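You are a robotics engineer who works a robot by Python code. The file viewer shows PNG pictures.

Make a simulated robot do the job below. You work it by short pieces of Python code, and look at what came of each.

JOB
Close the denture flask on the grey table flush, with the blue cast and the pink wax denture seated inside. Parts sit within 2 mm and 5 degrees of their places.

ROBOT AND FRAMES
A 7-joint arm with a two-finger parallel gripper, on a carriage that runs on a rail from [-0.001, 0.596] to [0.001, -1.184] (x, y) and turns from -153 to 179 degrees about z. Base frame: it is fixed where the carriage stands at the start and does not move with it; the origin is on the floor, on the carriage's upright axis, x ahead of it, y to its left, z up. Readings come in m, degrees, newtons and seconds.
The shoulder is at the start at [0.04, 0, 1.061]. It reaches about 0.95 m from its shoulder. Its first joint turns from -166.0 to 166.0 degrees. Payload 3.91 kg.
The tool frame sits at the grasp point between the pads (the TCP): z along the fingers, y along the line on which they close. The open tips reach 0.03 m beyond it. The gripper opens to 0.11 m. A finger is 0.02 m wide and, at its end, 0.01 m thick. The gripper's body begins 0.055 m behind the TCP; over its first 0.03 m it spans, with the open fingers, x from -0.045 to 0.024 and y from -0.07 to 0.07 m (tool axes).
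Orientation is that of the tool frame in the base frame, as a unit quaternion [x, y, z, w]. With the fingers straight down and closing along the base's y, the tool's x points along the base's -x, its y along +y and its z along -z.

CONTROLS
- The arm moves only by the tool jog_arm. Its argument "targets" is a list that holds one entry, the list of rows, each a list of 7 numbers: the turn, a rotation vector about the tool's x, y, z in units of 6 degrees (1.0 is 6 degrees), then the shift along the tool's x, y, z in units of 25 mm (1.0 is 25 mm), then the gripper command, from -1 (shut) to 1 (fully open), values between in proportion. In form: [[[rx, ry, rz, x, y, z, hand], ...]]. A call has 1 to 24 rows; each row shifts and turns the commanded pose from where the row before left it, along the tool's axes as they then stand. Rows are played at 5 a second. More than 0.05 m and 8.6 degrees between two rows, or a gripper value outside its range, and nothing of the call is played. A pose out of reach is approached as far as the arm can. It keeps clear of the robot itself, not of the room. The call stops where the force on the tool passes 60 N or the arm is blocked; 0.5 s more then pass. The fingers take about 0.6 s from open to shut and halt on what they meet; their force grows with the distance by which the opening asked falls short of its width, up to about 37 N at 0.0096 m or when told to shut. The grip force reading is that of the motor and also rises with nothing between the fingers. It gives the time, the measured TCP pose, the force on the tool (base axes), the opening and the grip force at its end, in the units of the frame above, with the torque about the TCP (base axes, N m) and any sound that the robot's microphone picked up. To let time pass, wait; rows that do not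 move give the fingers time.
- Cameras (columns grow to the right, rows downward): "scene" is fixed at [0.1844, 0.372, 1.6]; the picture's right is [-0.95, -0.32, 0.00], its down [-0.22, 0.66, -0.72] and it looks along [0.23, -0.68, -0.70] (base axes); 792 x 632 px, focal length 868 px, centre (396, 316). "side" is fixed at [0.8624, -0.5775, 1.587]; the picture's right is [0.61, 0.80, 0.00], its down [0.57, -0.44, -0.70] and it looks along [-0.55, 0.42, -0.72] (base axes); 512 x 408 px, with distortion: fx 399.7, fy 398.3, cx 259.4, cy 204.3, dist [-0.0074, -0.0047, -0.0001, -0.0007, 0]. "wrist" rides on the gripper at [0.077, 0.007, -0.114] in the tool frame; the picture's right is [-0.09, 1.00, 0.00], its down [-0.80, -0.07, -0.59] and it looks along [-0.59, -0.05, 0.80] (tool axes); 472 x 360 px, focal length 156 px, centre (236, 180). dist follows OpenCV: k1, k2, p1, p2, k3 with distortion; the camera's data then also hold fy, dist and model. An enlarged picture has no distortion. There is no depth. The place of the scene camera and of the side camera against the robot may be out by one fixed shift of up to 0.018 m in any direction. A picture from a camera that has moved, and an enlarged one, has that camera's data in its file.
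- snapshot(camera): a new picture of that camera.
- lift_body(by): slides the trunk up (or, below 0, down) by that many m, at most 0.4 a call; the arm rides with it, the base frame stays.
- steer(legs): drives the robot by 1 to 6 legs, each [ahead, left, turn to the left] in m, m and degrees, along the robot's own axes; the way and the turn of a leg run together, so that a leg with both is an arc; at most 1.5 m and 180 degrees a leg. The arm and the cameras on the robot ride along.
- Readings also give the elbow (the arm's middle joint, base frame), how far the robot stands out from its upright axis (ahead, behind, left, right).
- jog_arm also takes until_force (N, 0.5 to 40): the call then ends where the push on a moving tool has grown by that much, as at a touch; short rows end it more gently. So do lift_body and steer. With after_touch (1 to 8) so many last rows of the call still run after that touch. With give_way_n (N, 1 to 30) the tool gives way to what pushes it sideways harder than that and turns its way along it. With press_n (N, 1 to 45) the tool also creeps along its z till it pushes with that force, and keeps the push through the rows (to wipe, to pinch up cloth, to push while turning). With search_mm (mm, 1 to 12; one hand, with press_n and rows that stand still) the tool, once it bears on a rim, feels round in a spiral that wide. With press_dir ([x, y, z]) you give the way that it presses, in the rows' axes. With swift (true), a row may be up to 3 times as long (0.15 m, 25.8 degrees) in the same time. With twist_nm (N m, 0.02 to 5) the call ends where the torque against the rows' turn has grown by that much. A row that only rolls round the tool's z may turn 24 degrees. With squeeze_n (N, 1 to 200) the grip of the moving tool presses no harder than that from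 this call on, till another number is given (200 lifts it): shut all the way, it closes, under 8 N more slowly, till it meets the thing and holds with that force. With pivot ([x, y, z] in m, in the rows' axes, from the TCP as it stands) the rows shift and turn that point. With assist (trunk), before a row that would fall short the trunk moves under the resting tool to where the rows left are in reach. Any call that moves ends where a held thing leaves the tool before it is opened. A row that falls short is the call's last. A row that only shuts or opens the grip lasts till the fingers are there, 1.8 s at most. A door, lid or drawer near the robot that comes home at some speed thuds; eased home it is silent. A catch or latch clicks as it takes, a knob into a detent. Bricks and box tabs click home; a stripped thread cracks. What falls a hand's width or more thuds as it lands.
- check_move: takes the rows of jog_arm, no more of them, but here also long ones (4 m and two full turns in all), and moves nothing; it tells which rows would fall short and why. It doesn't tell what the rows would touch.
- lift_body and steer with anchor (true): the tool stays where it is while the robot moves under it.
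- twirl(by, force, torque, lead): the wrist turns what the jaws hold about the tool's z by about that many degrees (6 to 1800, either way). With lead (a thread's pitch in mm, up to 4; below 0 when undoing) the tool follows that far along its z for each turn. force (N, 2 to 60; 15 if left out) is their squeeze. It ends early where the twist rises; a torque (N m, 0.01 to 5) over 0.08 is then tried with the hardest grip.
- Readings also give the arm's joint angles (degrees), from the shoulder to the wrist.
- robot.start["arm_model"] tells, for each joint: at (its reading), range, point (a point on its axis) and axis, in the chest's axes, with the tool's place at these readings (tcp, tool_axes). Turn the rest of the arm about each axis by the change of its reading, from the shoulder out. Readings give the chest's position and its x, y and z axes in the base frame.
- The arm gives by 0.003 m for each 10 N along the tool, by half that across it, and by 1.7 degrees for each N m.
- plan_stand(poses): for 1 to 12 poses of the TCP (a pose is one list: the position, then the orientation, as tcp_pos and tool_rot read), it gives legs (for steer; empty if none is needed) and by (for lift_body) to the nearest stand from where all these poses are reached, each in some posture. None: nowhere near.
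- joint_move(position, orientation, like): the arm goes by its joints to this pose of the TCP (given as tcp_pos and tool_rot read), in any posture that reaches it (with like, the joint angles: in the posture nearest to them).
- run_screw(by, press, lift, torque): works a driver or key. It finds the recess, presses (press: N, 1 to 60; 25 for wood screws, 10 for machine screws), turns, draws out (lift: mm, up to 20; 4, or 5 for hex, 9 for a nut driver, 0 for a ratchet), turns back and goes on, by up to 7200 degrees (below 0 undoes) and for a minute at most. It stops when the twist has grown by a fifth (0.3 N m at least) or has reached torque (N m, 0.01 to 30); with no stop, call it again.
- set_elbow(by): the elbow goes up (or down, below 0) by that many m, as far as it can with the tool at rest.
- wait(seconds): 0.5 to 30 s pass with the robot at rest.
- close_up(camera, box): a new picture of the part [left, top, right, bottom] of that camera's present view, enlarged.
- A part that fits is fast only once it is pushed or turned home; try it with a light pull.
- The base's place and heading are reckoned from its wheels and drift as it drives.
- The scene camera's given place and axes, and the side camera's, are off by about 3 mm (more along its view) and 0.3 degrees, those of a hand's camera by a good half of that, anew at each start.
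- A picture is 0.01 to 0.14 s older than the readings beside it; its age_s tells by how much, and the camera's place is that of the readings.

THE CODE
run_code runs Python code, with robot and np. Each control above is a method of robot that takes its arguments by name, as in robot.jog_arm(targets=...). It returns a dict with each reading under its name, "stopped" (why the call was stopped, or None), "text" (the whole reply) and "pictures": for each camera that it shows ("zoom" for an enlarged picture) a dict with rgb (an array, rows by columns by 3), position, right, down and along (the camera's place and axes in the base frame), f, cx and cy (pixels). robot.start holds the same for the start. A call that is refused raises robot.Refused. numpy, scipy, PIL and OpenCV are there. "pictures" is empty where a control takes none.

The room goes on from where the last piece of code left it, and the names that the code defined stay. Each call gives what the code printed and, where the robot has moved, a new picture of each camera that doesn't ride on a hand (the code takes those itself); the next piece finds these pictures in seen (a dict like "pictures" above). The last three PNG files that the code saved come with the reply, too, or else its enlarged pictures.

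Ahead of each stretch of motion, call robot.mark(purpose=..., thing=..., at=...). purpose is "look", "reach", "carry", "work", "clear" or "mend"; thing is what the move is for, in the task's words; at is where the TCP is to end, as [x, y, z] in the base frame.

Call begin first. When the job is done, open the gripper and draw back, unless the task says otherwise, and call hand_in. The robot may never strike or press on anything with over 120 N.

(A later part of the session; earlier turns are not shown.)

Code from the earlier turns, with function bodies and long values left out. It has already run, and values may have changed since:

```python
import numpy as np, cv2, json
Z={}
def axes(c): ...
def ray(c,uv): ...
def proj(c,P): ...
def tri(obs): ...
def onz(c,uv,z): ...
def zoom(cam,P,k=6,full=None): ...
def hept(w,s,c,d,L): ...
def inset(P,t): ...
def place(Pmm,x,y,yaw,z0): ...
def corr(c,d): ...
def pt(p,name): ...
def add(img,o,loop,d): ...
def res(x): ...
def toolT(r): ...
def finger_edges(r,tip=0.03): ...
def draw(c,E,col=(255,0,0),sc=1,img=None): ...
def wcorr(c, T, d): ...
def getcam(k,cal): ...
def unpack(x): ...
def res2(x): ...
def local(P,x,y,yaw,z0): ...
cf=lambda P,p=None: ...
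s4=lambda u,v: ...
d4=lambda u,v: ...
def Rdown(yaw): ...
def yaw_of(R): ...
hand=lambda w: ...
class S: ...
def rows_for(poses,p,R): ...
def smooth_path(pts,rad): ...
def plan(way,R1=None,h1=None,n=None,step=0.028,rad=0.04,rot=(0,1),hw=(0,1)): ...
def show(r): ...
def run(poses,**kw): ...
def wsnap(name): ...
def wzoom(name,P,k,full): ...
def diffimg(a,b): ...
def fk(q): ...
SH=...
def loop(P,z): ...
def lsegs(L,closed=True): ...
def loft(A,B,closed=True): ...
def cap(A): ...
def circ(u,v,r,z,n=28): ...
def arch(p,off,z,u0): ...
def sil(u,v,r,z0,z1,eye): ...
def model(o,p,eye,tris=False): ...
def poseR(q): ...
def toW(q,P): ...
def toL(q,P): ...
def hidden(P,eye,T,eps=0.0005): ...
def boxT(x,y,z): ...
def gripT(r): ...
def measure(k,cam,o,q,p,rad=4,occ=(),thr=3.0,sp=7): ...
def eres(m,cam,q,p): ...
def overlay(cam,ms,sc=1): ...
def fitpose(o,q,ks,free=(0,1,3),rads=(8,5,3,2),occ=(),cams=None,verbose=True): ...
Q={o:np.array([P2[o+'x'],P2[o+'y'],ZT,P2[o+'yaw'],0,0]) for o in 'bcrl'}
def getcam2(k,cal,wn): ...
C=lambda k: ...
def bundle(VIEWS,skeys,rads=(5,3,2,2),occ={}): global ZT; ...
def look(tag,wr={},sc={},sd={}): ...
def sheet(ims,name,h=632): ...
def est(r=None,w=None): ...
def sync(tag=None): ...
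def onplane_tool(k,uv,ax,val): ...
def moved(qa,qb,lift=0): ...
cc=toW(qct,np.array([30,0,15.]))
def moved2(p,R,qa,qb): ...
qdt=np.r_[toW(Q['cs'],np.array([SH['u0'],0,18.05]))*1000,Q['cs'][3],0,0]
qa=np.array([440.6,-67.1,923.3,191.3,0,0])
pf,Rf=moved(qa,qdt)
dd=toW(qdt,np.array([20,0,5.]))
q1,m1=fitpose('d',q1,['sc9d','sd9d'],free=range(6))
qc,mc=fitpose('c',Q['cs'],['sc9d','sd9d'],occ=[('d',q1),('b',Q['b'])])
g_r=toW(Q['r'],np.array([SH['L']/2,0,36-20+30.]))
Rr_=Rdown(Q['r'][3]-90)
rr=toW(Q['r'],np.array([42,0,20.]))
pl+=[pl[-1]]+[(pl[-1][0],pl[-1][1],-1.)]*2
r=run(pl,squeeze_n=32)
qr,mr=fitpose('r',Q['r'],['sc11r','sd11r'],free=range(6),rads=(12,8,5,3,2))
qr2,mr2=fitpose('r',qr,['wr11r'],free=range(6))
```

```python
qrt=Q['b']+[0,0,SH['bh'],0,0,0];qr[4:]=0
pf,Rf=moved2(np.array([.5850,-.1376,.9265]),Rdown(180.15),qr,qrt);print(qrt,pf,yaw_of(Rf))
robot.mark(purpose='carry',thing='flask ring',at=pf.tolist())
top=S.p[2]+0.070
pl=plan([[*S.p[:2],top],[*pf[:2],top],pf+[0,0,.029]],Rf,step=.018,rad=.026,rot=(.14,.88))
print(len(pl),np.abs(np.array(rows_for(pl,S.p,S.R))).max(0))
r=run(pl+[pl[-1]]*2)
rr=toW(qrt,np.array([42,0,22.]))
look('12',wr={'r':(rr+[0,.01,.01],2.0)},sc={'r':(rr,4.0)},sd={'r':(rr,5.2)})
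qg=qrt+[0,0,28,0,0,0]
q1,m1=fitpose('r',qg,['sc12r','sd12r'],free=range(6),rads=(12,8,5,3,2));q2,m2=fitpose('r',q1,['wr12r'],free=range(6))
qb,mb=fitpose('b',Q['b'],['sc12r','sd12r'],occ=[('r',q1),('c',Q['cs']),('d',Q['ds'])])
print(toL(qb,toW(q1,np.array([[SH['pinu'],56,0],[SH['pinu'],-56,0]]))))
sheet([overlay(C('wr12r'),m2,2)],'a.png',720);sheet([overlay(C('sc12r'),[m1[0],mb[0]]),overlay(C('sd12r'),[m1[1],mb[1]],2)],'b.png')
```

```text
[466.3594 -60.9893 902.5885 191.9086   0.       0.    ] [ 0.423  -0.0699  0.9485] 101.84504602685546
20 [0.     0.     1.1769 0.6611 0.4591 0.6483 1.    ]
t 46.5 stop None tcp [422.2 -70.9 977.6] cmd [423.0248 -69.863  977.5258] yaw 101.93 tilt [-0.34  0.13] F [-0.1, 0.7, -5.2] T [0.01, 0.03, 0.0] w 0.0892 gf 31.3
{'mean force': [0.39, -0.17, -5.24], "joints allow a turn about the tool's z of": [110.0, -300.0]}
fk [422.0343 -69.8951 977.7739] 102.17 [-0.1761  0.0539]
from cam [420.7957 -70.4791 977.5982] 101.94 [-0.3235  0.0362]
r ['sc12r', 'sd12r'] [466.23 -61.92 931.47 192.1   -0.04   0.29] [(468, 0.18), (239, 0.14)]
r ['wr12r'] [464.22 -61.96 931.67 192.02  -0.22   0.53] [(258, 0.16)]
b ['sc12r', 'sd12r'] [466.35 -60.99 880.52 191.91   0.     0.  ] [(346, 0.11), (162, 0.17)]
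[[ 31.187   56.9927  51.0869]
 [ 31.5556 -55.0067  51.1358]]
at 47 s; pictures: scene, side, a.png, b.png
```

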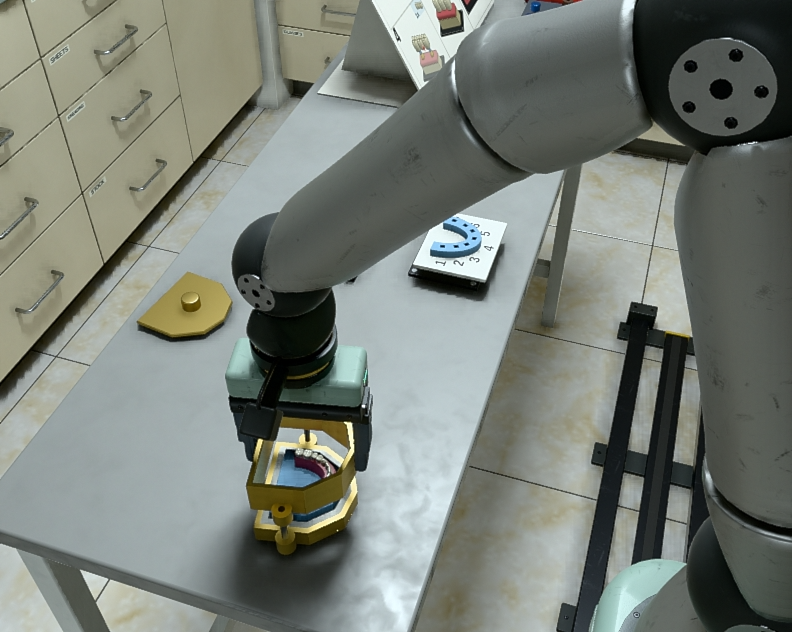

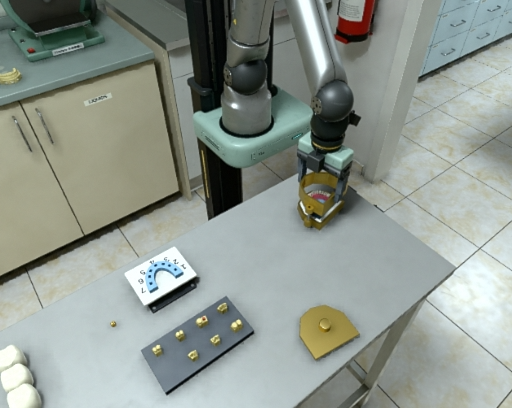

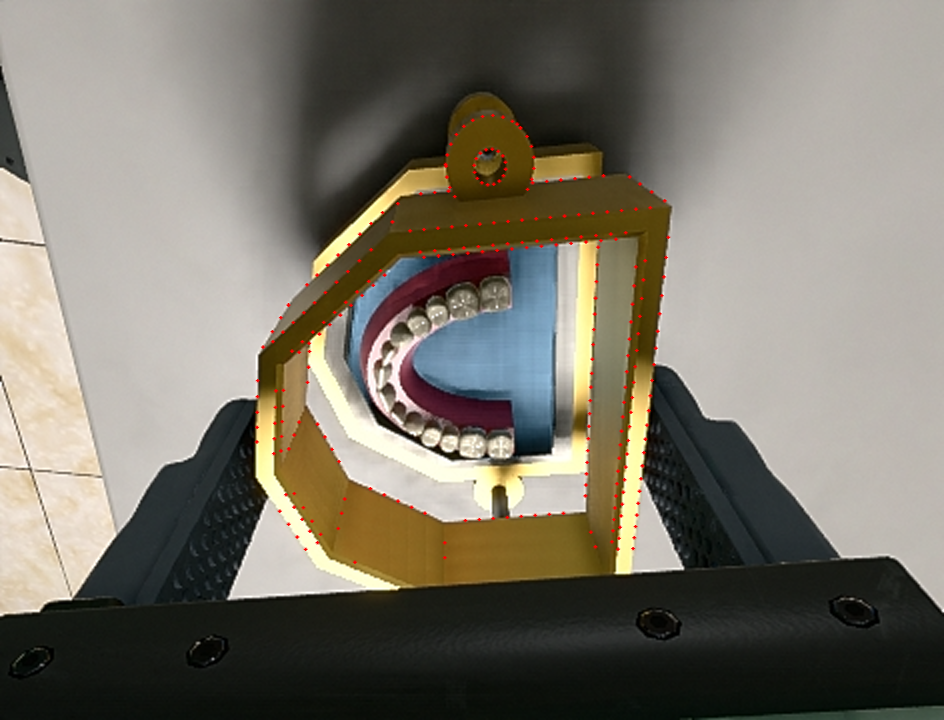

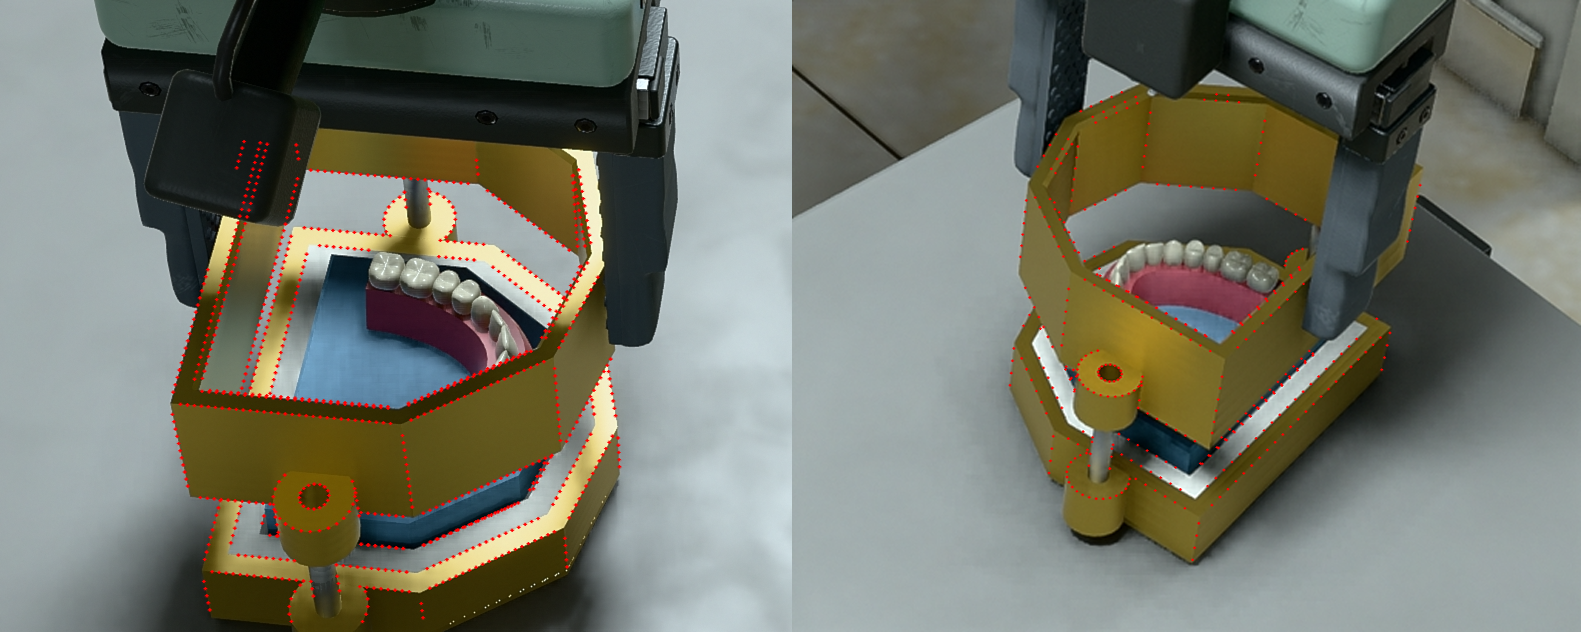

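```python
qa=q1.copy();qa[4:]=0;qa[2]+=0.2
pf,Rf=moved(qa,qrt);pf[:2]=S.p[:2]+0.85*(pf[:2]-S.p[:2]);print(pf*1000)
pl=plan([pf+[0,0,.026],pf+[0,0,-.0015]],Rf,n=15,rad=.002,rot=(0,.12))
r=run(pl+[pl[-1]]*2,until_force=10)
rr=toW(qrt,np.array([42,0,10.]))
look('13',wr={'r':(rr+[0,.01,.01],2.0)},sc={'r':(rr,4.0)},sd={'r':(rr,5.2)})
qg=qrt+[0,0,max(0,(r['tcp_pos'][2]-pf[2])*1000),0,0,0]
q1,m1=fitpose('r',qg,['sc13r','sd13r'],free=range(6),rads=(12,8,5,3,2),occ=[('c',Q['cs']),('d',Q['ds'])])
print(toL(Q['b'],toW(q1,np.array([[SH['pinu'],56,0],[SH['pinu'],-56,0],[0,0,0],[89.7,0,0]]))))
sheet([Z['wr13r']['rgb']],'a.png',720);sheet([Z['sc13r']['rgb'],Z['sd13r']['rgb']],'b.png')
```

```text
[423.1089 -68.946  948.4411]
t 50.1 stop None tcp [423.3 -70.1 948.1] cmd [423.1089 -68.946  946.9411] yaw 101.61 tilt [0.07 0.09] F [-0.1, 0.4, -1.7] T [-0.19, 0.05, -0.07] w 0.0892 gf 31.2
{'mean force': [-0.89, 0.3, -3.52], "joints allow a turn about the tool's z of": [160.0, -300.0]}
fk [421.8506 -69.9837 948.1659] 101.66 [0.0444 0.1015]
from cam [421.8689 -69.8827 948.4795] 101.67 [-0.0507  0.1583]
r ['sc13r', 'sd13r'] [466.81 -61.49 902.55 191.82  -0.04  -0.07] [(427, 0.24), (195, 0.17)]
[[ 30.8119  56.5347  22.0483]
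 [ 30.648  -55.4651  21.9524]
 [ -0.3353   0.5803  22.0348]
 [ 89.3645   0.449   21.9354]]
at 50 s; pictures: scene, side, a.png, b.png
```

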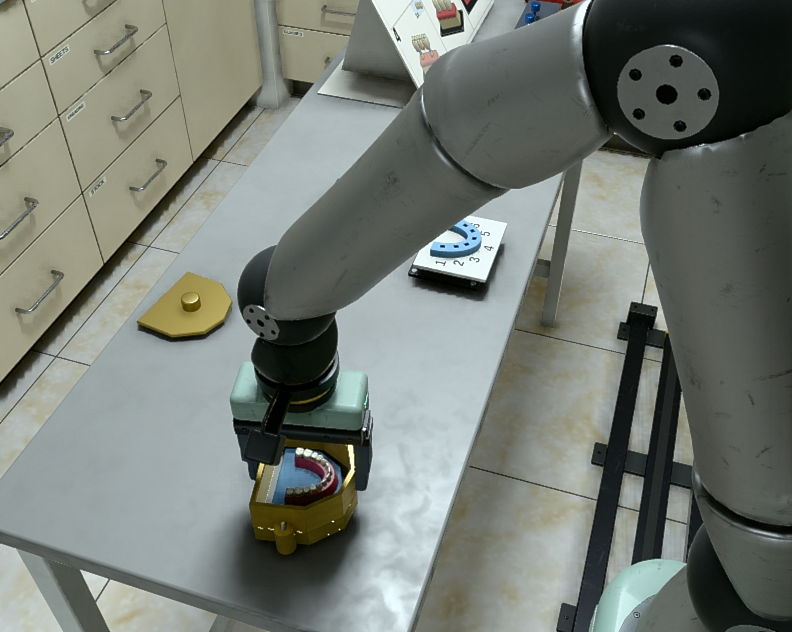

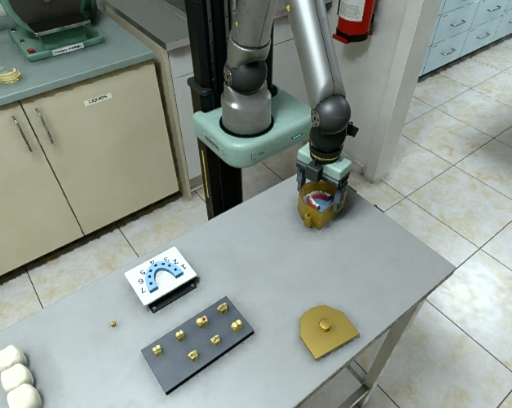

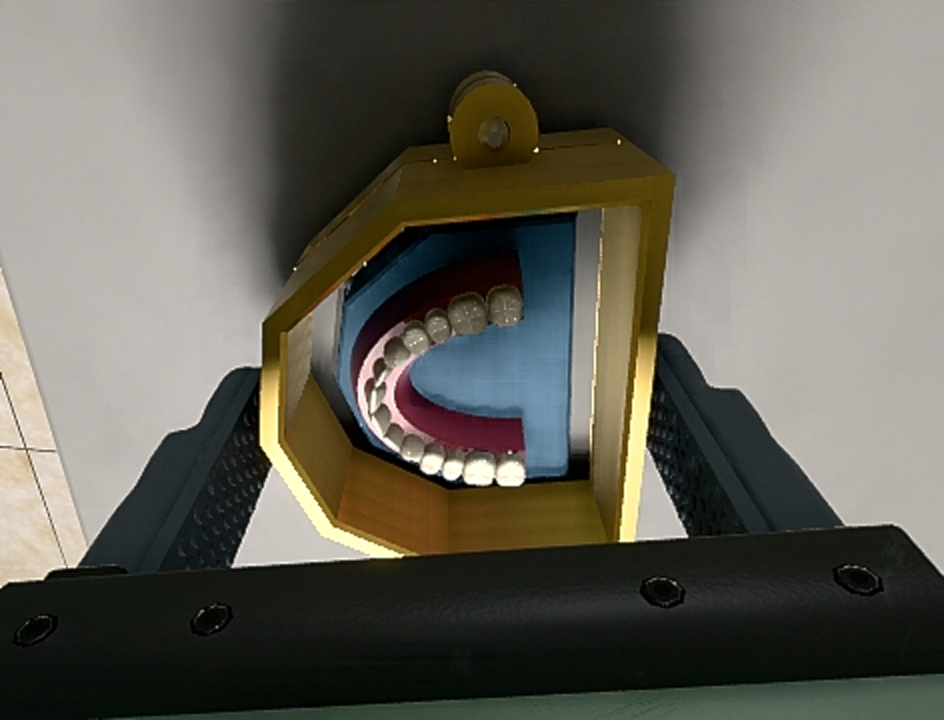

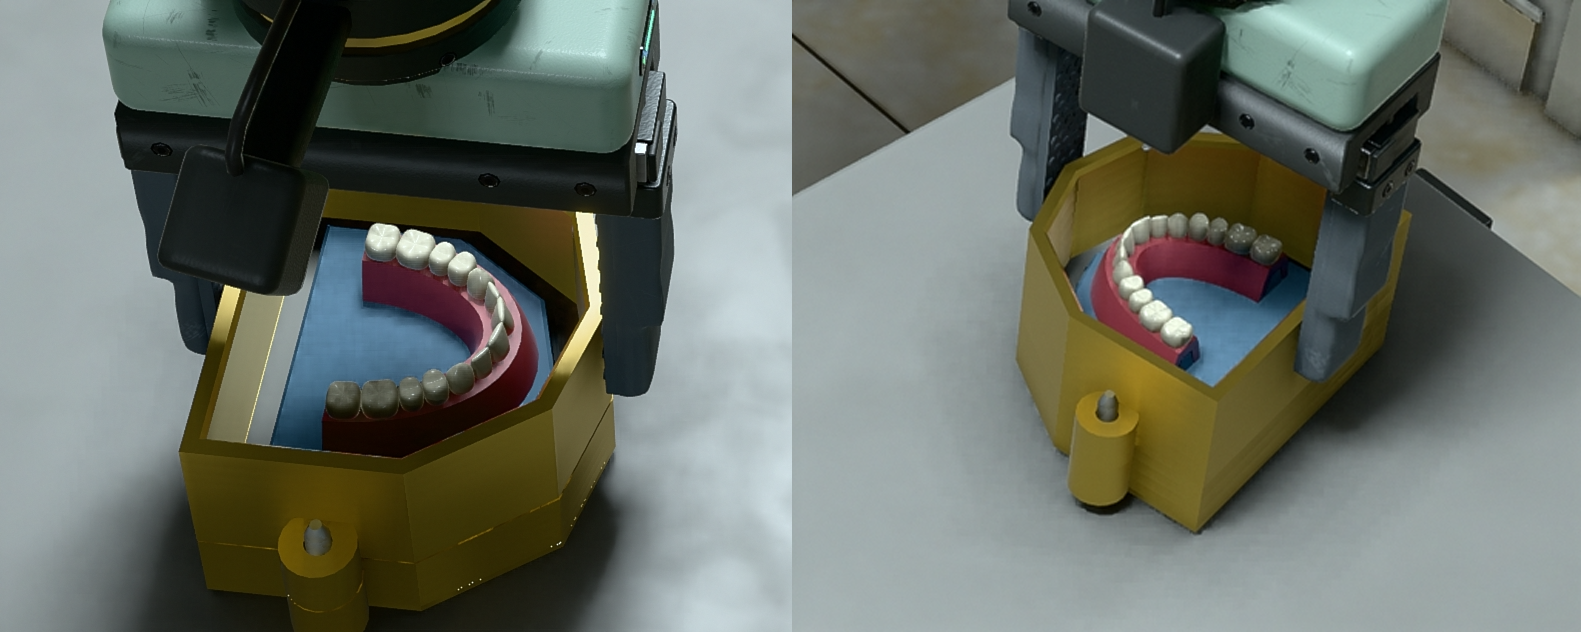

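```python
Q['rs']=q1
Z['sc13l']=zoom('scene',toW(Q['l'],np.array([42,0,10.])),5.5);Z['sd13l']=zoom('side',toW(Q['l'],np.array([42,0,10.])),5.5)
Q['l'],_=fitpose('l',Q['l'],['sc13l','sd13l'])
g_l=toW(Q['l'],np.array([SH['ku'],0,SH['lh']+2.3+30.]));Rl=Rdown(Q['l'][3]-90)
robot.mark(purpose='clear',thing='flask ring',at=S.p.tolist())
r=run([(S.p+[0,0,.0002],S.R,hand(.098)),(S.p+[0,0,.0004],S.R,hand(.104)),(S.p+[0,0,.0006],S.R,hand(.104))])
assert r['grip_width']>0.097
robot.mark(purpose='reach',thing='flask lid',at=g_l.tolist())
pl=plan([[*S.p[:2],.995],[*g_l[:2],.985],g_l+[0,0,.020]],Rl,hand(.044),step=.028,rad=.024,rot=(.17,.85),hw=(.3,.8))
print(len(pl),np.abs(np.array(rows_for(pl,S.p,S.R))).max(0));ck=robot.check_move(targets=[rows_for(pl,S.p,S.R)])['text'];print(ck);assert 'every row' in ck
r=run(pl+[pl[-1]])
ll=toW(Q['l'],np.array([42,0,15.]))
look('14',wr={'l':(ll,2.6)},sc={'r':(rr,4.0),'l':(ll,5)},sd={'r':(rr,5.2),'l':(ll,5)})
Q['rs'],m1=fitpose('r',Q['rs'],['sc14r'],free=(0,1,2,3),occ=[('c',Q['cs']),('d',Q['ds'])])
fitpose('d',Q['ds'],['sc14r'],occ=[('r',Q['rs'])])
ql,ml=fitpose('l',Q['l'],['sc14l','sd14l']);ql2,ml2=fitpose('l',Q['l'],['wr14l'],free=range(4))
sheet([draw(C('wr14l'),finger_edges(r),sc=2,img=overlay(C('wr14l'),ml2,2))],'a.png',720);sheet([Z['sc14r']['rgb'],Z['sc14l']['rgb']],'b.png')
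```

```text
l ['sc13l', 'sd13l'] [ 702.99 -278.08  880.52  171.96    0.      0.  ] [(425, 0.11), (256, 0.12)]
t 51.3 stop None tcp [422.9 -70.2 947.6] cmd [423.1089 -68.946  947.5411] yaw 101.61 tilt [0.07 0.09] F [0.0, 0.2, -0.4] T [0.01, 0.04, 0.01] w 0.1045 gf 0.1
{"joints allow a turn about the tool's z of": [160.0, -300.0]}
19 [0.     0.     0.3385 0.8455 0.8753 0.696  0.8909]
every row is in reach
t 55.5 stop None tcp [ 659.4 -273.3  943.1] cmd [ 660.3343 -272.0476  942.9764] yaw 81.97 tilt [-0.3   0.35] F [-0.1, -0.7, -0.4] T [0.03, 0.0, 0.0] w 0.044 gf 0.0
{"joints allow a turn about the tool's z of": [110.0, -270.0]}
fk [ 659.3146 -273.274   942.7086] 82.11 [-0.2185  0.2195]
from cam [ 659.4717 -272.7693  943.1257] 82.01 [-0.2724  0.3475]
r ['sc14r'] [466.93 -61.72 902.16 191.83  -0.04  -0.07] [(684, 0.19)]
d ['sc14r'] [440.89 -67.02 910.57 191.54   0.05   0.06] [(28, 0.09)]
l ['sc14l', 'sd14l'] [ 702.99 -278.06  880.52  171.97    0.      0.  ] [(311, 0.09), (168, 0.2)]
l ['wr14l'] [ 702.17 -277.57  880.59  171.84    0.      0.  ] [(168, 0.18)]
at 56 s; pictures: scene, side, a.png, b.png
```

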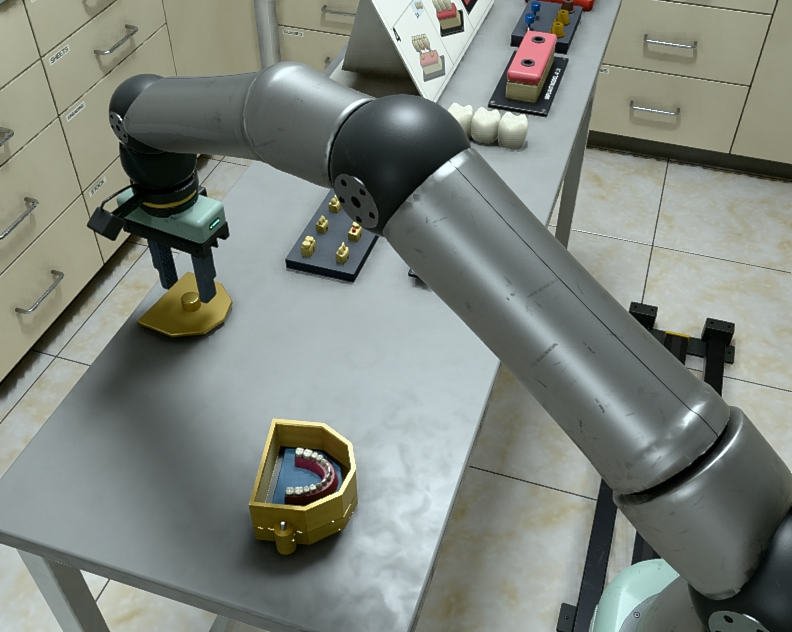

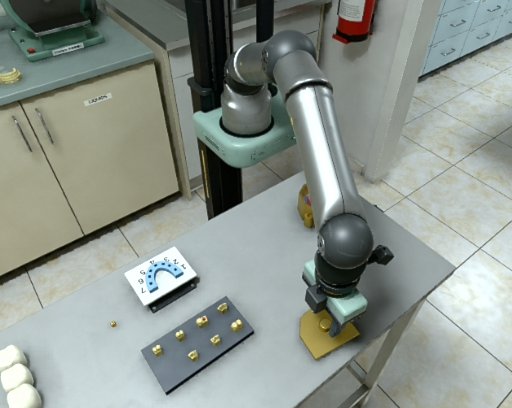

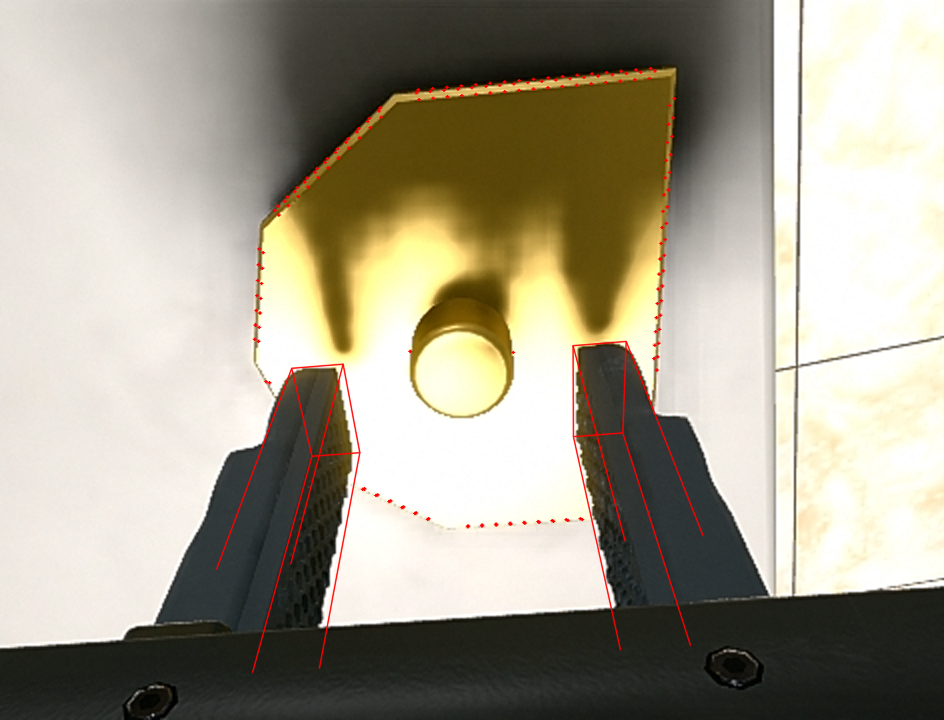

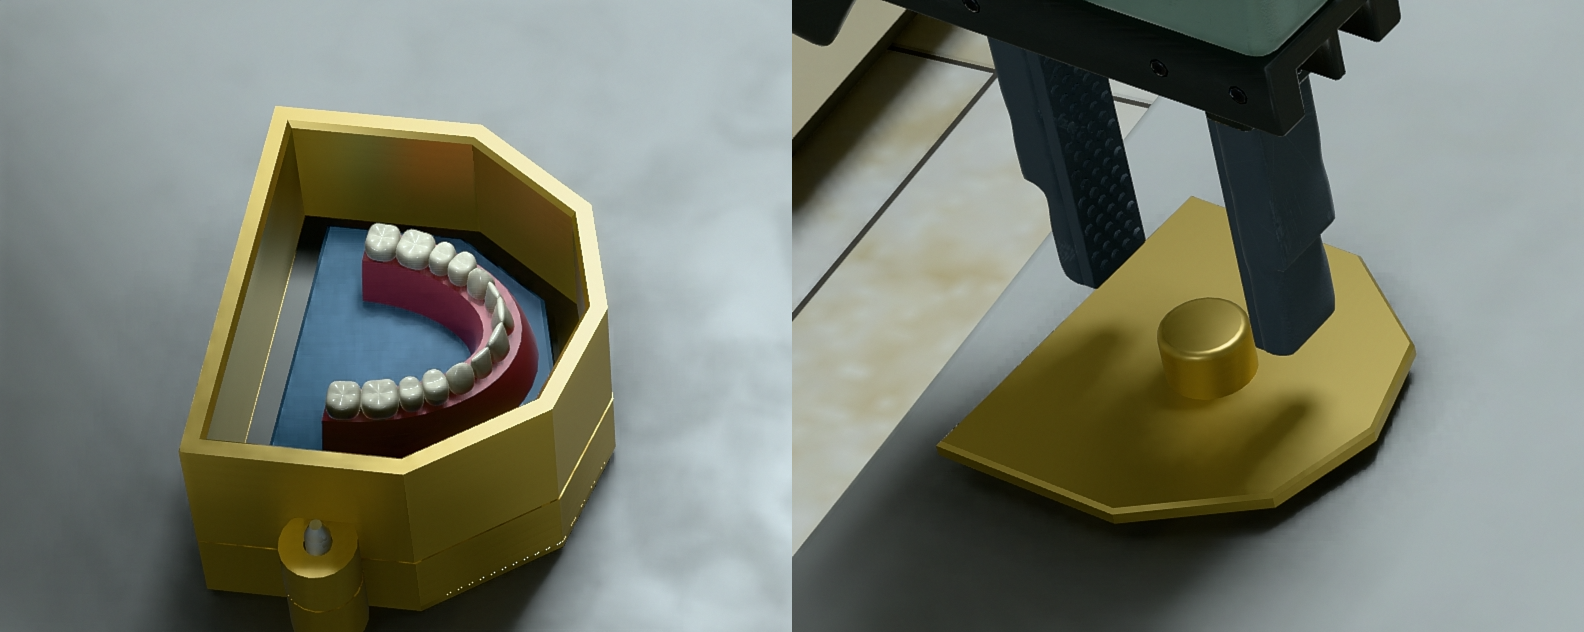

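```python
pl=plan([g_l+[0,0.0006,0]],Rl,n=5)
pl+=[pl[-1]]+[(pl[-1][0],pl[-1][1],-1.)]*2
r=run(pl,squeeze_n=35)
look('15',wr={'l':(ll,2.4)},sc={'l':(ll,5)},sd={'l':(ll,5)})
ql,ml=fitpose('l',Q['l'],['sc15l','sd15l'],free=range(6),rads=(12,8,5,3,2));ql2,ml2=fitpose('l',ql,['wr15l'],free=range(4))
Q['rs'],m1=fitpose('r',np.array([466.8,-61.45,902.58,191.83,0,0]),['sc14r'],occ=[('c',Q['cs']),('d',Q['ds'])])
sheet([overlay(C('wr15l'),ml2,2)],'a.png',720);sheet([Z['sc15l']['rgb'],Z['sd15l']['rgb']],'b.png')
```

```text
t 57.4 stop None tcp [ 658.4 -271.4  922.4] cmd [ 660.3343 -271.4476  922.9764] yaw 82.05 tilt [-0.3   0.35] F [-0.3, -0.2, 0.4] T [-0.05, -0.1, 0.0] w 0.021 gf 37.3
{'mean force': [-0.14, 0.43, 0.06], "joints allow a turn about the tool's z of": [120.0, -270.0]}
fk [ 658.6919 -272.6653  922.4809] 82.06 [-0.1729  0.2991]
from cam [ 658.5571 -272.6176  921.9479] 82.07 [-0.1697  0.3827]
l ['sc15l', 'sd15l'] [ 701.94 -277.89  880.43  171.98    0.      0.01] [(298, 0.09), (154, 0.11)]
l ['wr15l'] [ 700.95 -278.08  880.31  171.95    0.      0.01] [(161, 0.17)]
r ['sc14r'] [466.73 -61.4  902.58 191.83   0.     0.  ] [(686, 0.2)]
at 57 s; pictures: scene, side, a.png, b.png
```

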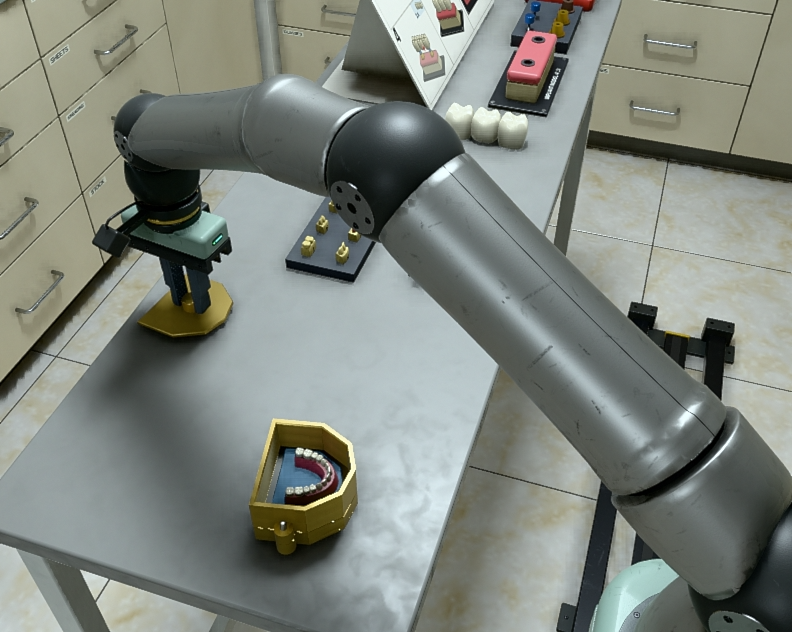

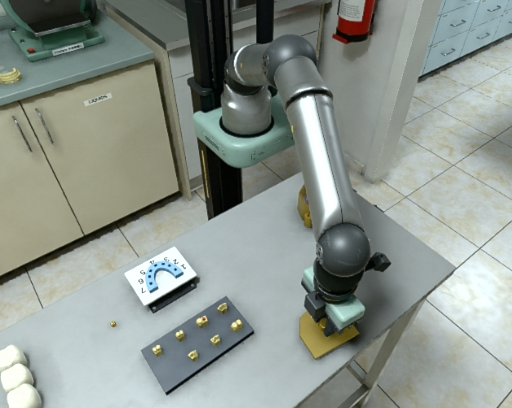

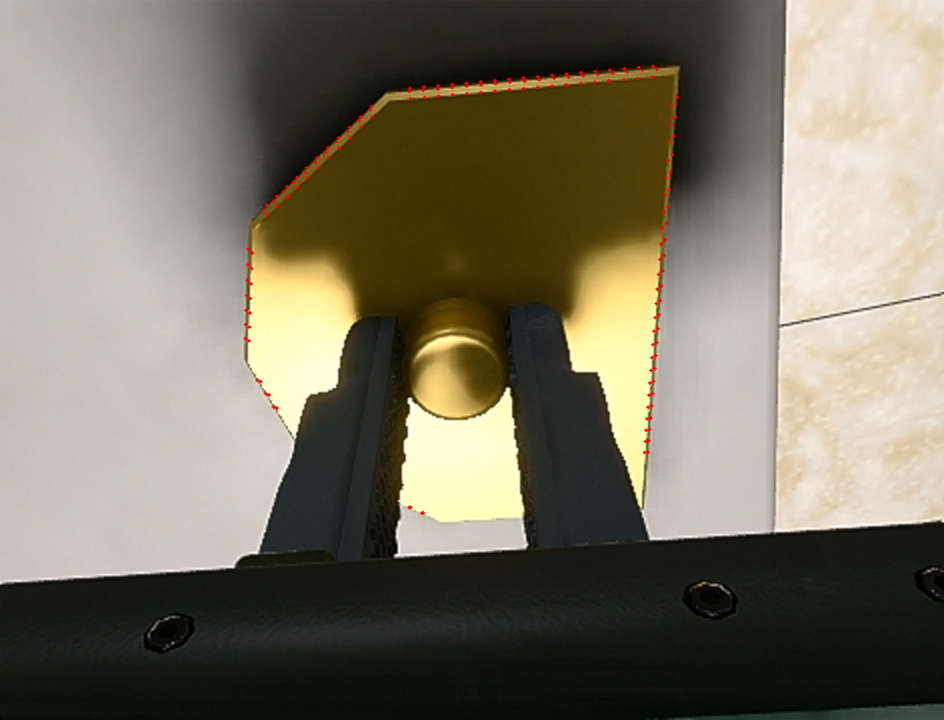

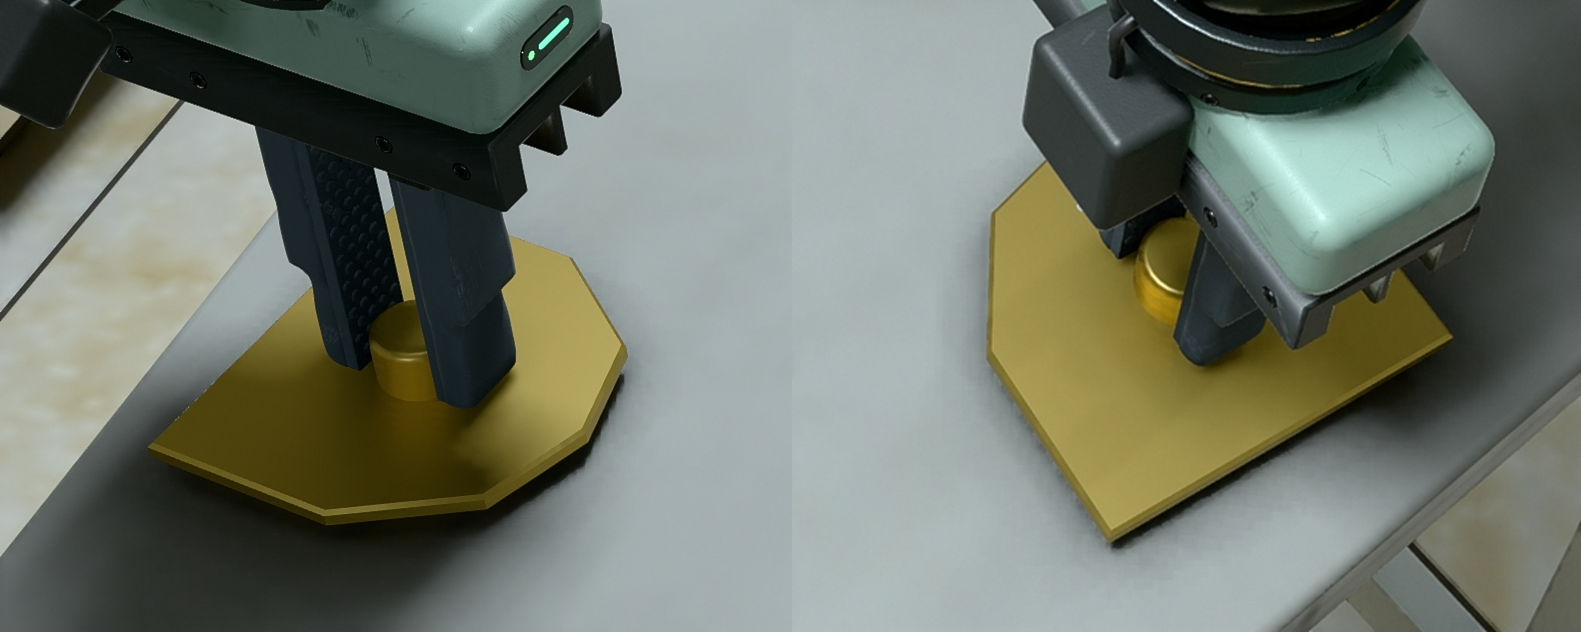

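```python
qlt=Q['rs']+[0,0,SH['rh']-(SH['lh']-SH['lt']),0,0,0];ql[4:]=0
pf,Rf=moved2(np.array([.6592,-.2720,.9224]),Rdown(82.05),ql,qlt);pf+=[0,.0007,0];print(qlt,pf,yaw_of(Rf))
robot.mark(purpose='carry',thing='flask lid',at=pf.tolist())
pl=plan([[*S.p[:2],S.p[2]+.068],[*pf[:2],S.p[2]+.092],pf+[0,0,.013]],Rf,step=.026,rad=.035,rot=(.14,.85))
print(len(pl));print(np.array([p for p,_,_ in pl])[-9:]*1000)
r=run(pl+[pl[-1]]*2)
ll=toW(qlt,np.array([42,0,0.]))
look('16',wr={'l':(ll+[0,0,.015],2.2)},sc={'l':(ll,4.0)},sd={'l':(ll,5.2)})
qg=qlt+[0,0,12.5,0,0,0]
q1,m1=fitpose('l',qg,['sc16l','sd16l'],free=range(6),rads=(12,8,5,3,2));q2,m2=fitpose('l',q1,['wr16l'],free=range(6))
qr,mr=fitpose('r',Q['rs'],['sc16l','sd16l'],free=range(4),occ=[('l',q1),('c',Q['cs']),('d',Q['ds'])])
print(toL(qr,toW(q1,np.array([[0,50,6.07],[0,-50,6.07],[89.7,0,6.07]]))))
sheet([overlay(C('wr16l'),m2,2)],'a.png',720);sheet([overlay(C('sc16l'),[m1[0],mr[0]]),overlay(C('sd16l'),[m1[1],mr[1]],2)],'b.png')
```

```text
[466.7289 -61.4006 932.5626 191.8288   0.       0.    ] [ 0.4245 -0.0697  0.9745] 101.90085092310967
20
[[ 518.7315 -150.2844 1005.3882]
 [ 499.364  -133.7124 1007.3594]
 [ 479.9964 -117.1405 1009.3305]
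 [ 460.6288 -100.5685 1011.3017]
 [ 443.1809  -85.6391 1012.5031]
 [ 430.1817  -74.5163 1008.0217]
 [ 424.8839  -69.9832  997.7292]
 [ 424.5235  -69.6748  990.092 ]
 [ 424.5235  -69.6748  987.5354]]
t 61.9 stop None tcp [423.  -68.9 988.3] cmd [424.5235 -69.6748 987.5354] yaw 101.77 tilt [-0.09  0.07] F [0.2, -0.3, -3.7] T [0.02, 0.0, 0.0] w 0.021 gf 36.8
{'mean force': [0.82, 0.24, -3.87], "joints allow a turn about the tool's z of": [110.0, -300.0]}
fk [423.759  -70.3146 987.9279] 101.74 [0.144 0.11 ]
from cam [422.7374 -68.5972 987.8441] 101.81 [-0.0073  0.19  ]
l ['sc16l', 'sd16l'] [466.03 -61.2  945.71 191.71  -0.08  -0.31] [(304, 0.07), (142, 0.07)]
l ['wr16l'] [464.66 -61.74 953.21 190.47  -5.83  -8.43] [(121, 0.34)]
r ['sc16l', 'sd16l'] [466.76 -61.49 902.52 191.82   0.     0.  ] [(288, 0.28), (206, 0.15)]
[[  0.7798  49.5508  49.3898]
 [  0.6003 -50.4487  49.1378]
 [ 90.3888  -0.6088  48.8198]]
at 62 s; pictures: scene, side, a.png, b.png
```

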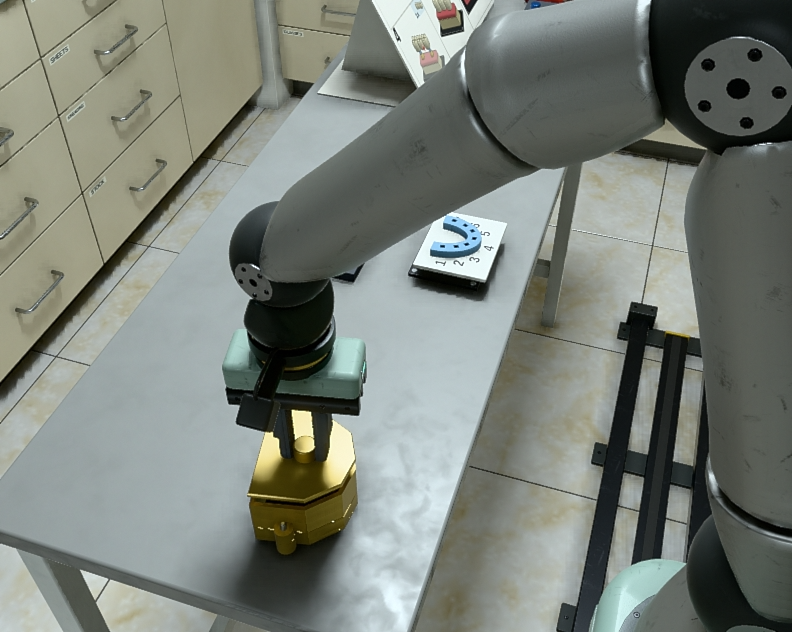

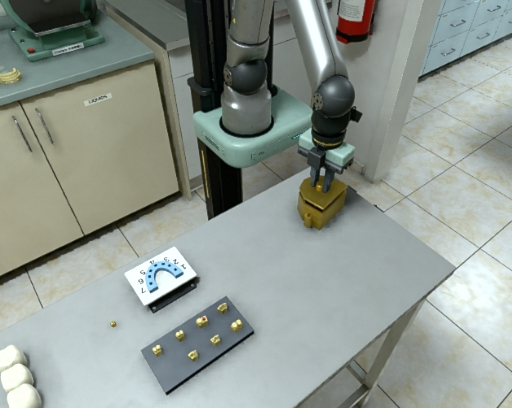

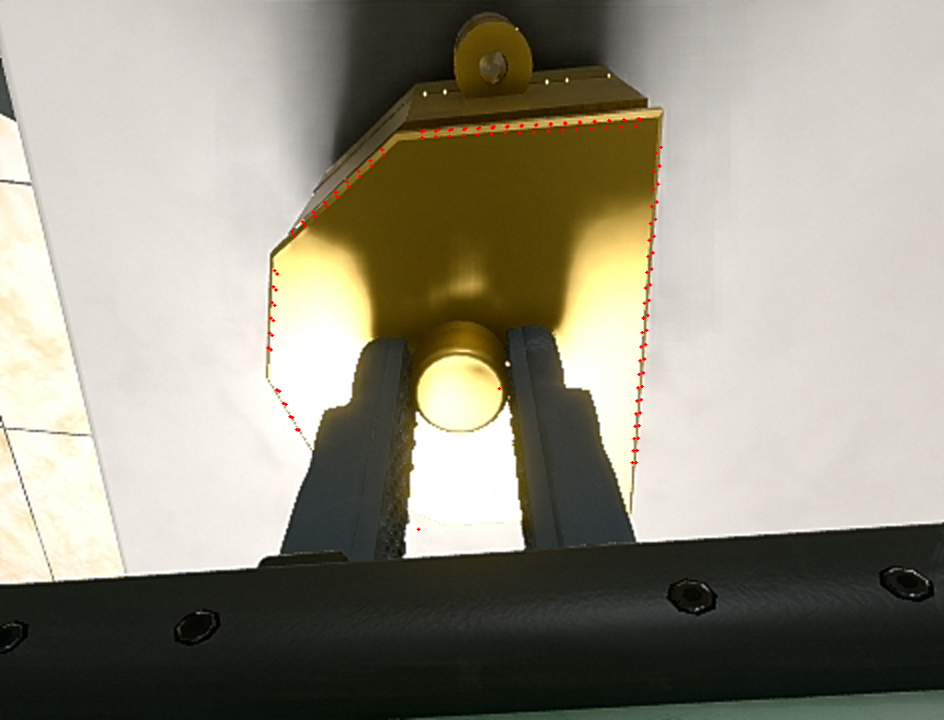

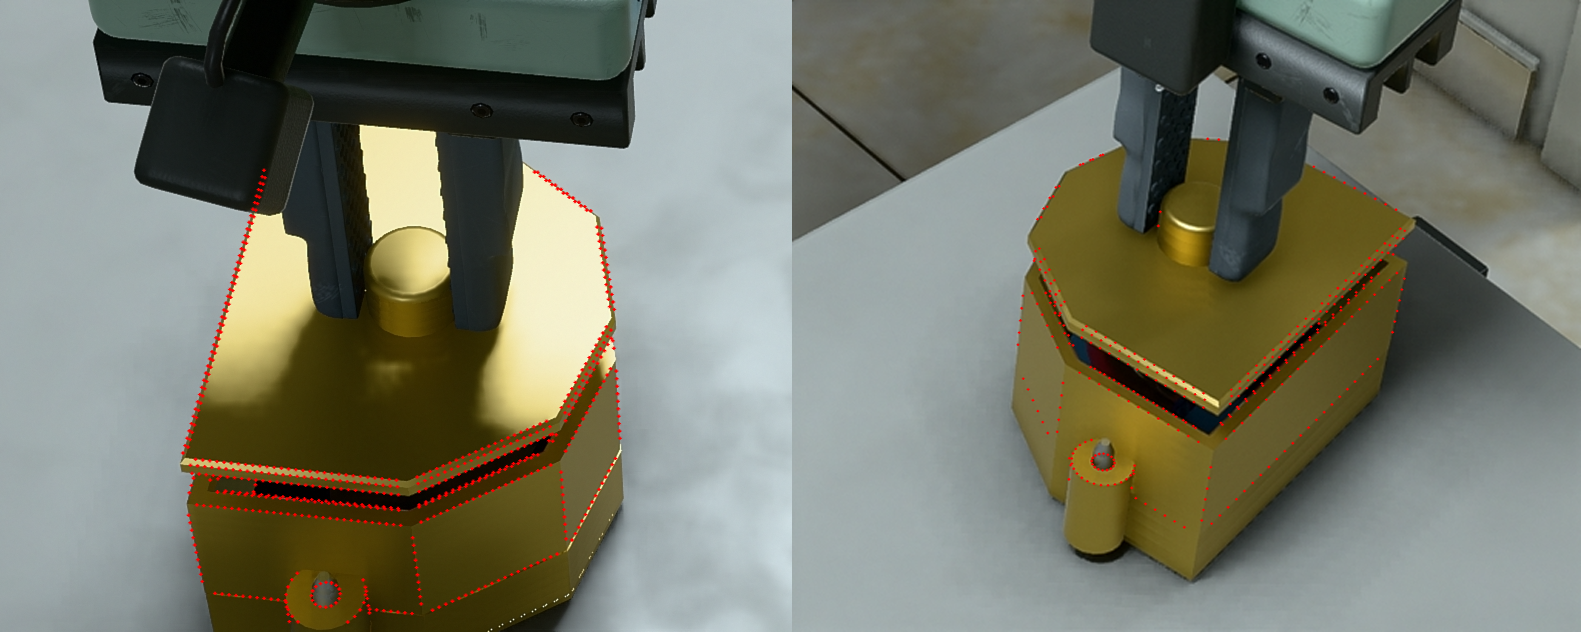

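```python
qa=q1.copy();qa[4:]=0;qa[2]-=0.2
pf,Rf=moved(qa,qlt);pf[:2]=S.p[:2]+0.5*(pf[:2]-S.p[:2]);print(pf*1000)
pl=plan([pf+[0,0,.0105],pf+[0,0,-.003]],Rf,n=10,rad=.002,rot=(0,.2))
r=run(pl+[pl[-1]]*2,until_force=14)
look('17',sc={'l':(ll,4.0)},sd={'l':(ll,5.2)})
qg=qlt+[0,0,max(0,(r['tcp_pos'][2]-pf[2])*1000),0,0,0]
q1,m1=fitpose('l',qg,['sc17l','sd17l'],free=range(6),rads=(8,5,3,2))
qr,mr=fitpose('r',Q['rs'],['sc17l','sd17l'],free=range(4),occ=[('l',q1),('c',Q['cs']),('d',Q['ds'])])
print(toL(qr,toW(q1,np.array([[0,50,6.07],[0,-50,6.07],[89.7,0,6.07]]))))
sheet([Z['sc17l']['rgb'],Z['sd17l']['rgb']],'b.png')
```

```text
[424.8836 -69.8189 974.588 ]
t 64.5 stop None tcp [423.5 -70.2 973.2] cmd [424.8836 -69.8189 971.588 ] yaw 101.77 tilt [-0.27  0.22] F [0.9, -0.1, 2.3] T [0.03, 0.19, 0.02] w 0.021 gf 36.5
{'mean force': [0.21, -0.05, 2.62], "joints allow a turn about the tool's z of": [110.0, -300.0]}
fk [424.4557 -70.4242 974.656 ] 101.76 [-0.0562  0.1131]
from cam [424.3969 -69.4951 973.8066] 101.72 [-0.1707  0.1983]
l ['sc17l', 'sd17l'] [466.36 -61.39 932.42 191.71  -0.02   0.01] [(275, 0.08), (137, 0.12)]
r ['sc17l', 'sd17l'] [466.78 -61.48 902.5  191.84   0.     0.  ] [(143, 0.25), (108, 0.17)]
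[[  0.4988  49.8301  36.0081]
 [  0.2813 -50.1697  35.9744]
 [ 90.0899  -0.3649  36.011 ]]
at 65 s; pictures: scene, side, b.png
```

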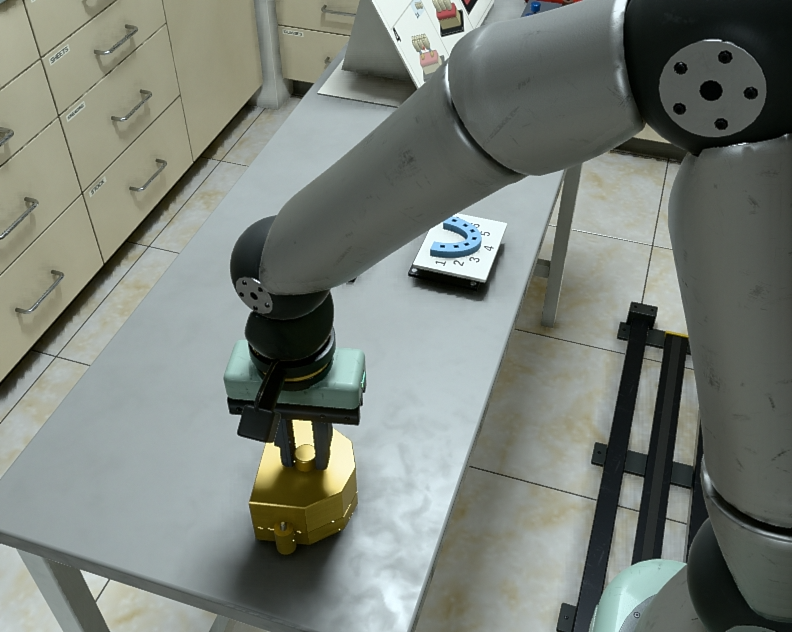

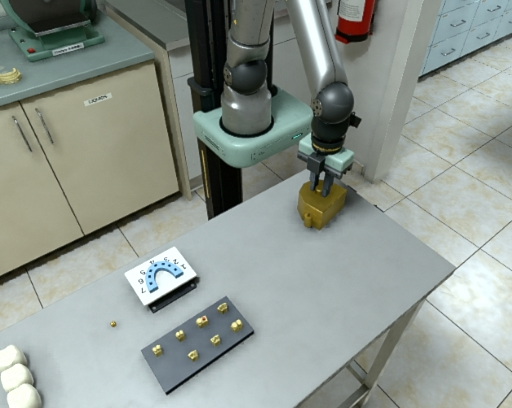

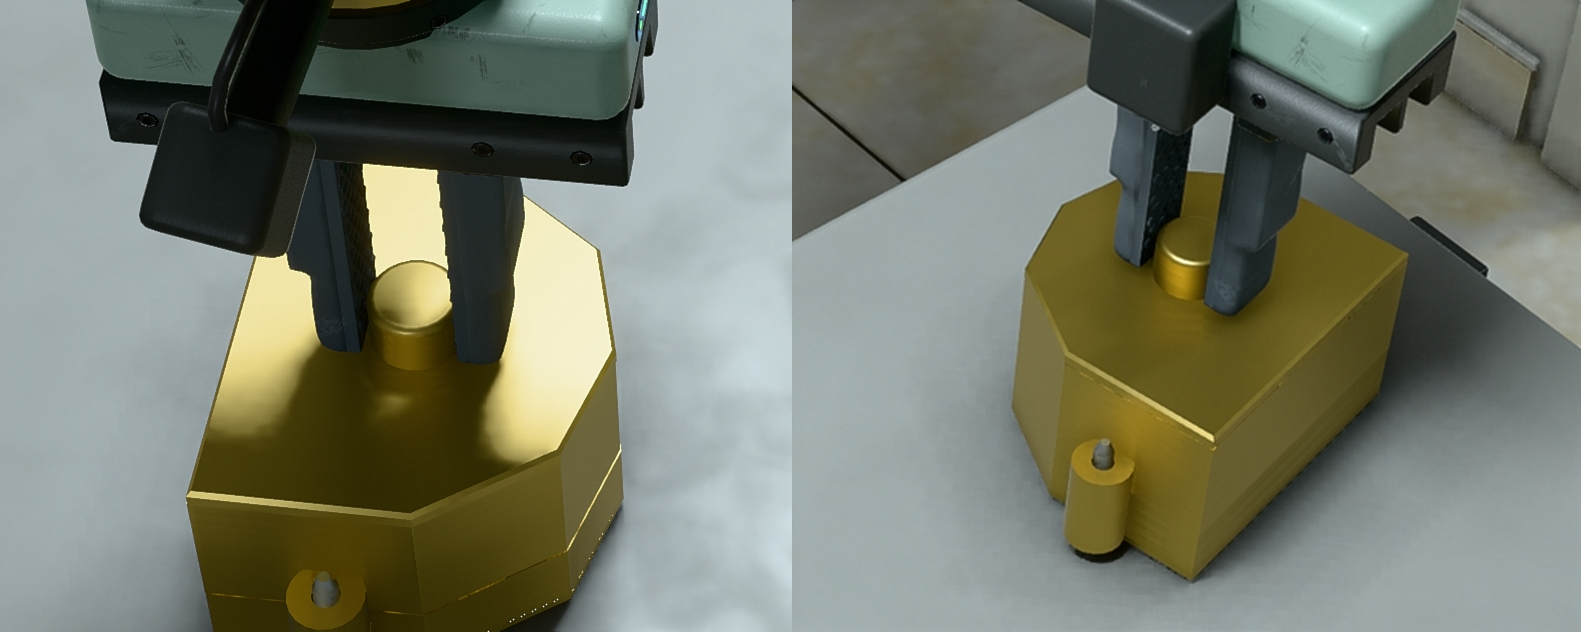

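```python
end=S.p+[-.03,-.04,.13]
robot.mark(purpose='clear',thing='flask lid',at=end.tolist())
r=run([(S.p+[0,0,.0012],S.R,hand(.034)),(S.p+[0,0,.002],S.R,hand(.045)),(S.p+[0,0,.0022],S.R,hand(.050))])
assert r['grip_width']>0.035
r=run(plan([S.p+[0,0,.06],end],None,1.0,step=.024,rad=.035,hw=(.1,.8)))
look('18',sc={'l':(ll-[0,0,.012],3.8)},sd={'l':(ll-[0,0,.012],5.0)})
q1,m1=fitpose('l',q1,['sc18l','sd18l'],free=range(6),rads=(5,3,2))
qr,mr=fitpose('r',qr,['sc18l','sd18l'],free=range(6),rads=(3,2),occ=[('l',q1),('c',Q['cs']),('d',Q['ds'])])
print('lid on ring',toL(qr,toW(q1,np.array([[0,50,6.07],[0,-50,6.07],[89.7,0,6.07]]))))
print('ring on base',toL(Q['b'],toW(qr,np.array([[0,50,0],[0,-50,0],[89.7,0,0]]))))
sheet([Z['sc18l']['rgb'],Z['sd18l']['rgb']],'b.png')
sheet([np.dstack([diffimg(robot.snapshot(camera=c)['pictures'][c]['rgb'],robot.start['pictures'][c]['rgb'])]*3) for c in('scene','side')],'c.png')
```

```text
t 65.4 stop None tcp [423.5 -70.2 973.5] cmd [424.8836 -69.8189 973.788 ] yaw 101.77 tilt [-0.02  0.16] F [0.7, 0.1, -0.5] T [0.02, -0.02, 0.0] w 0.0501 gf 0.0
{"joints allow a turn about the tool's z of": [110.0, -300.0]}
t 67.2 stop None tcp [ 394.  -110.8 1101.2] cmd [ 394.8836 -109.8189 1101.588 ] yaw 101.93 tilt [-0.02  0.16] F [0.7, 0.2, 0.3] T [0.0, -0.02, 0.0] w 0.1099 gf 0.0
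{"joints allow a turn about the tool's z of": [110.0, -230.0]}
fk [ 393.7824 -111.5608 1101.9871] 101.80 [-0.0811  0.0718]
from cam [ 393.9621 -112.2613 1103.1078] 101.83 [-0.1116  0.055 ]
l ['sc18l', 'sd18l'] [466.36 -61.32 932.39 191.72   0.06   0.04] [(351, 0.08), (144, 0.14)]
r ['sc18l', 'sd18l'] [466.86 -61.68 902.4  191.84  -0.28   0.01] [(126, 0.14), (109, 0.15)]
lid on ring [[  0.5531  49.7239  35.7596]
 [  0.3471 -50.2742  36.3474]
 [ 90.1499  -0.4603  35.9995]]
ring on base [[ -0.2815  50.7784  22.1236]
 [ -0.4082 -49.2203  21.6473]
 [ 89.355    0.6649  21.987 ]]
at 67 s; pictures: scene, side, b.png, c.png
```

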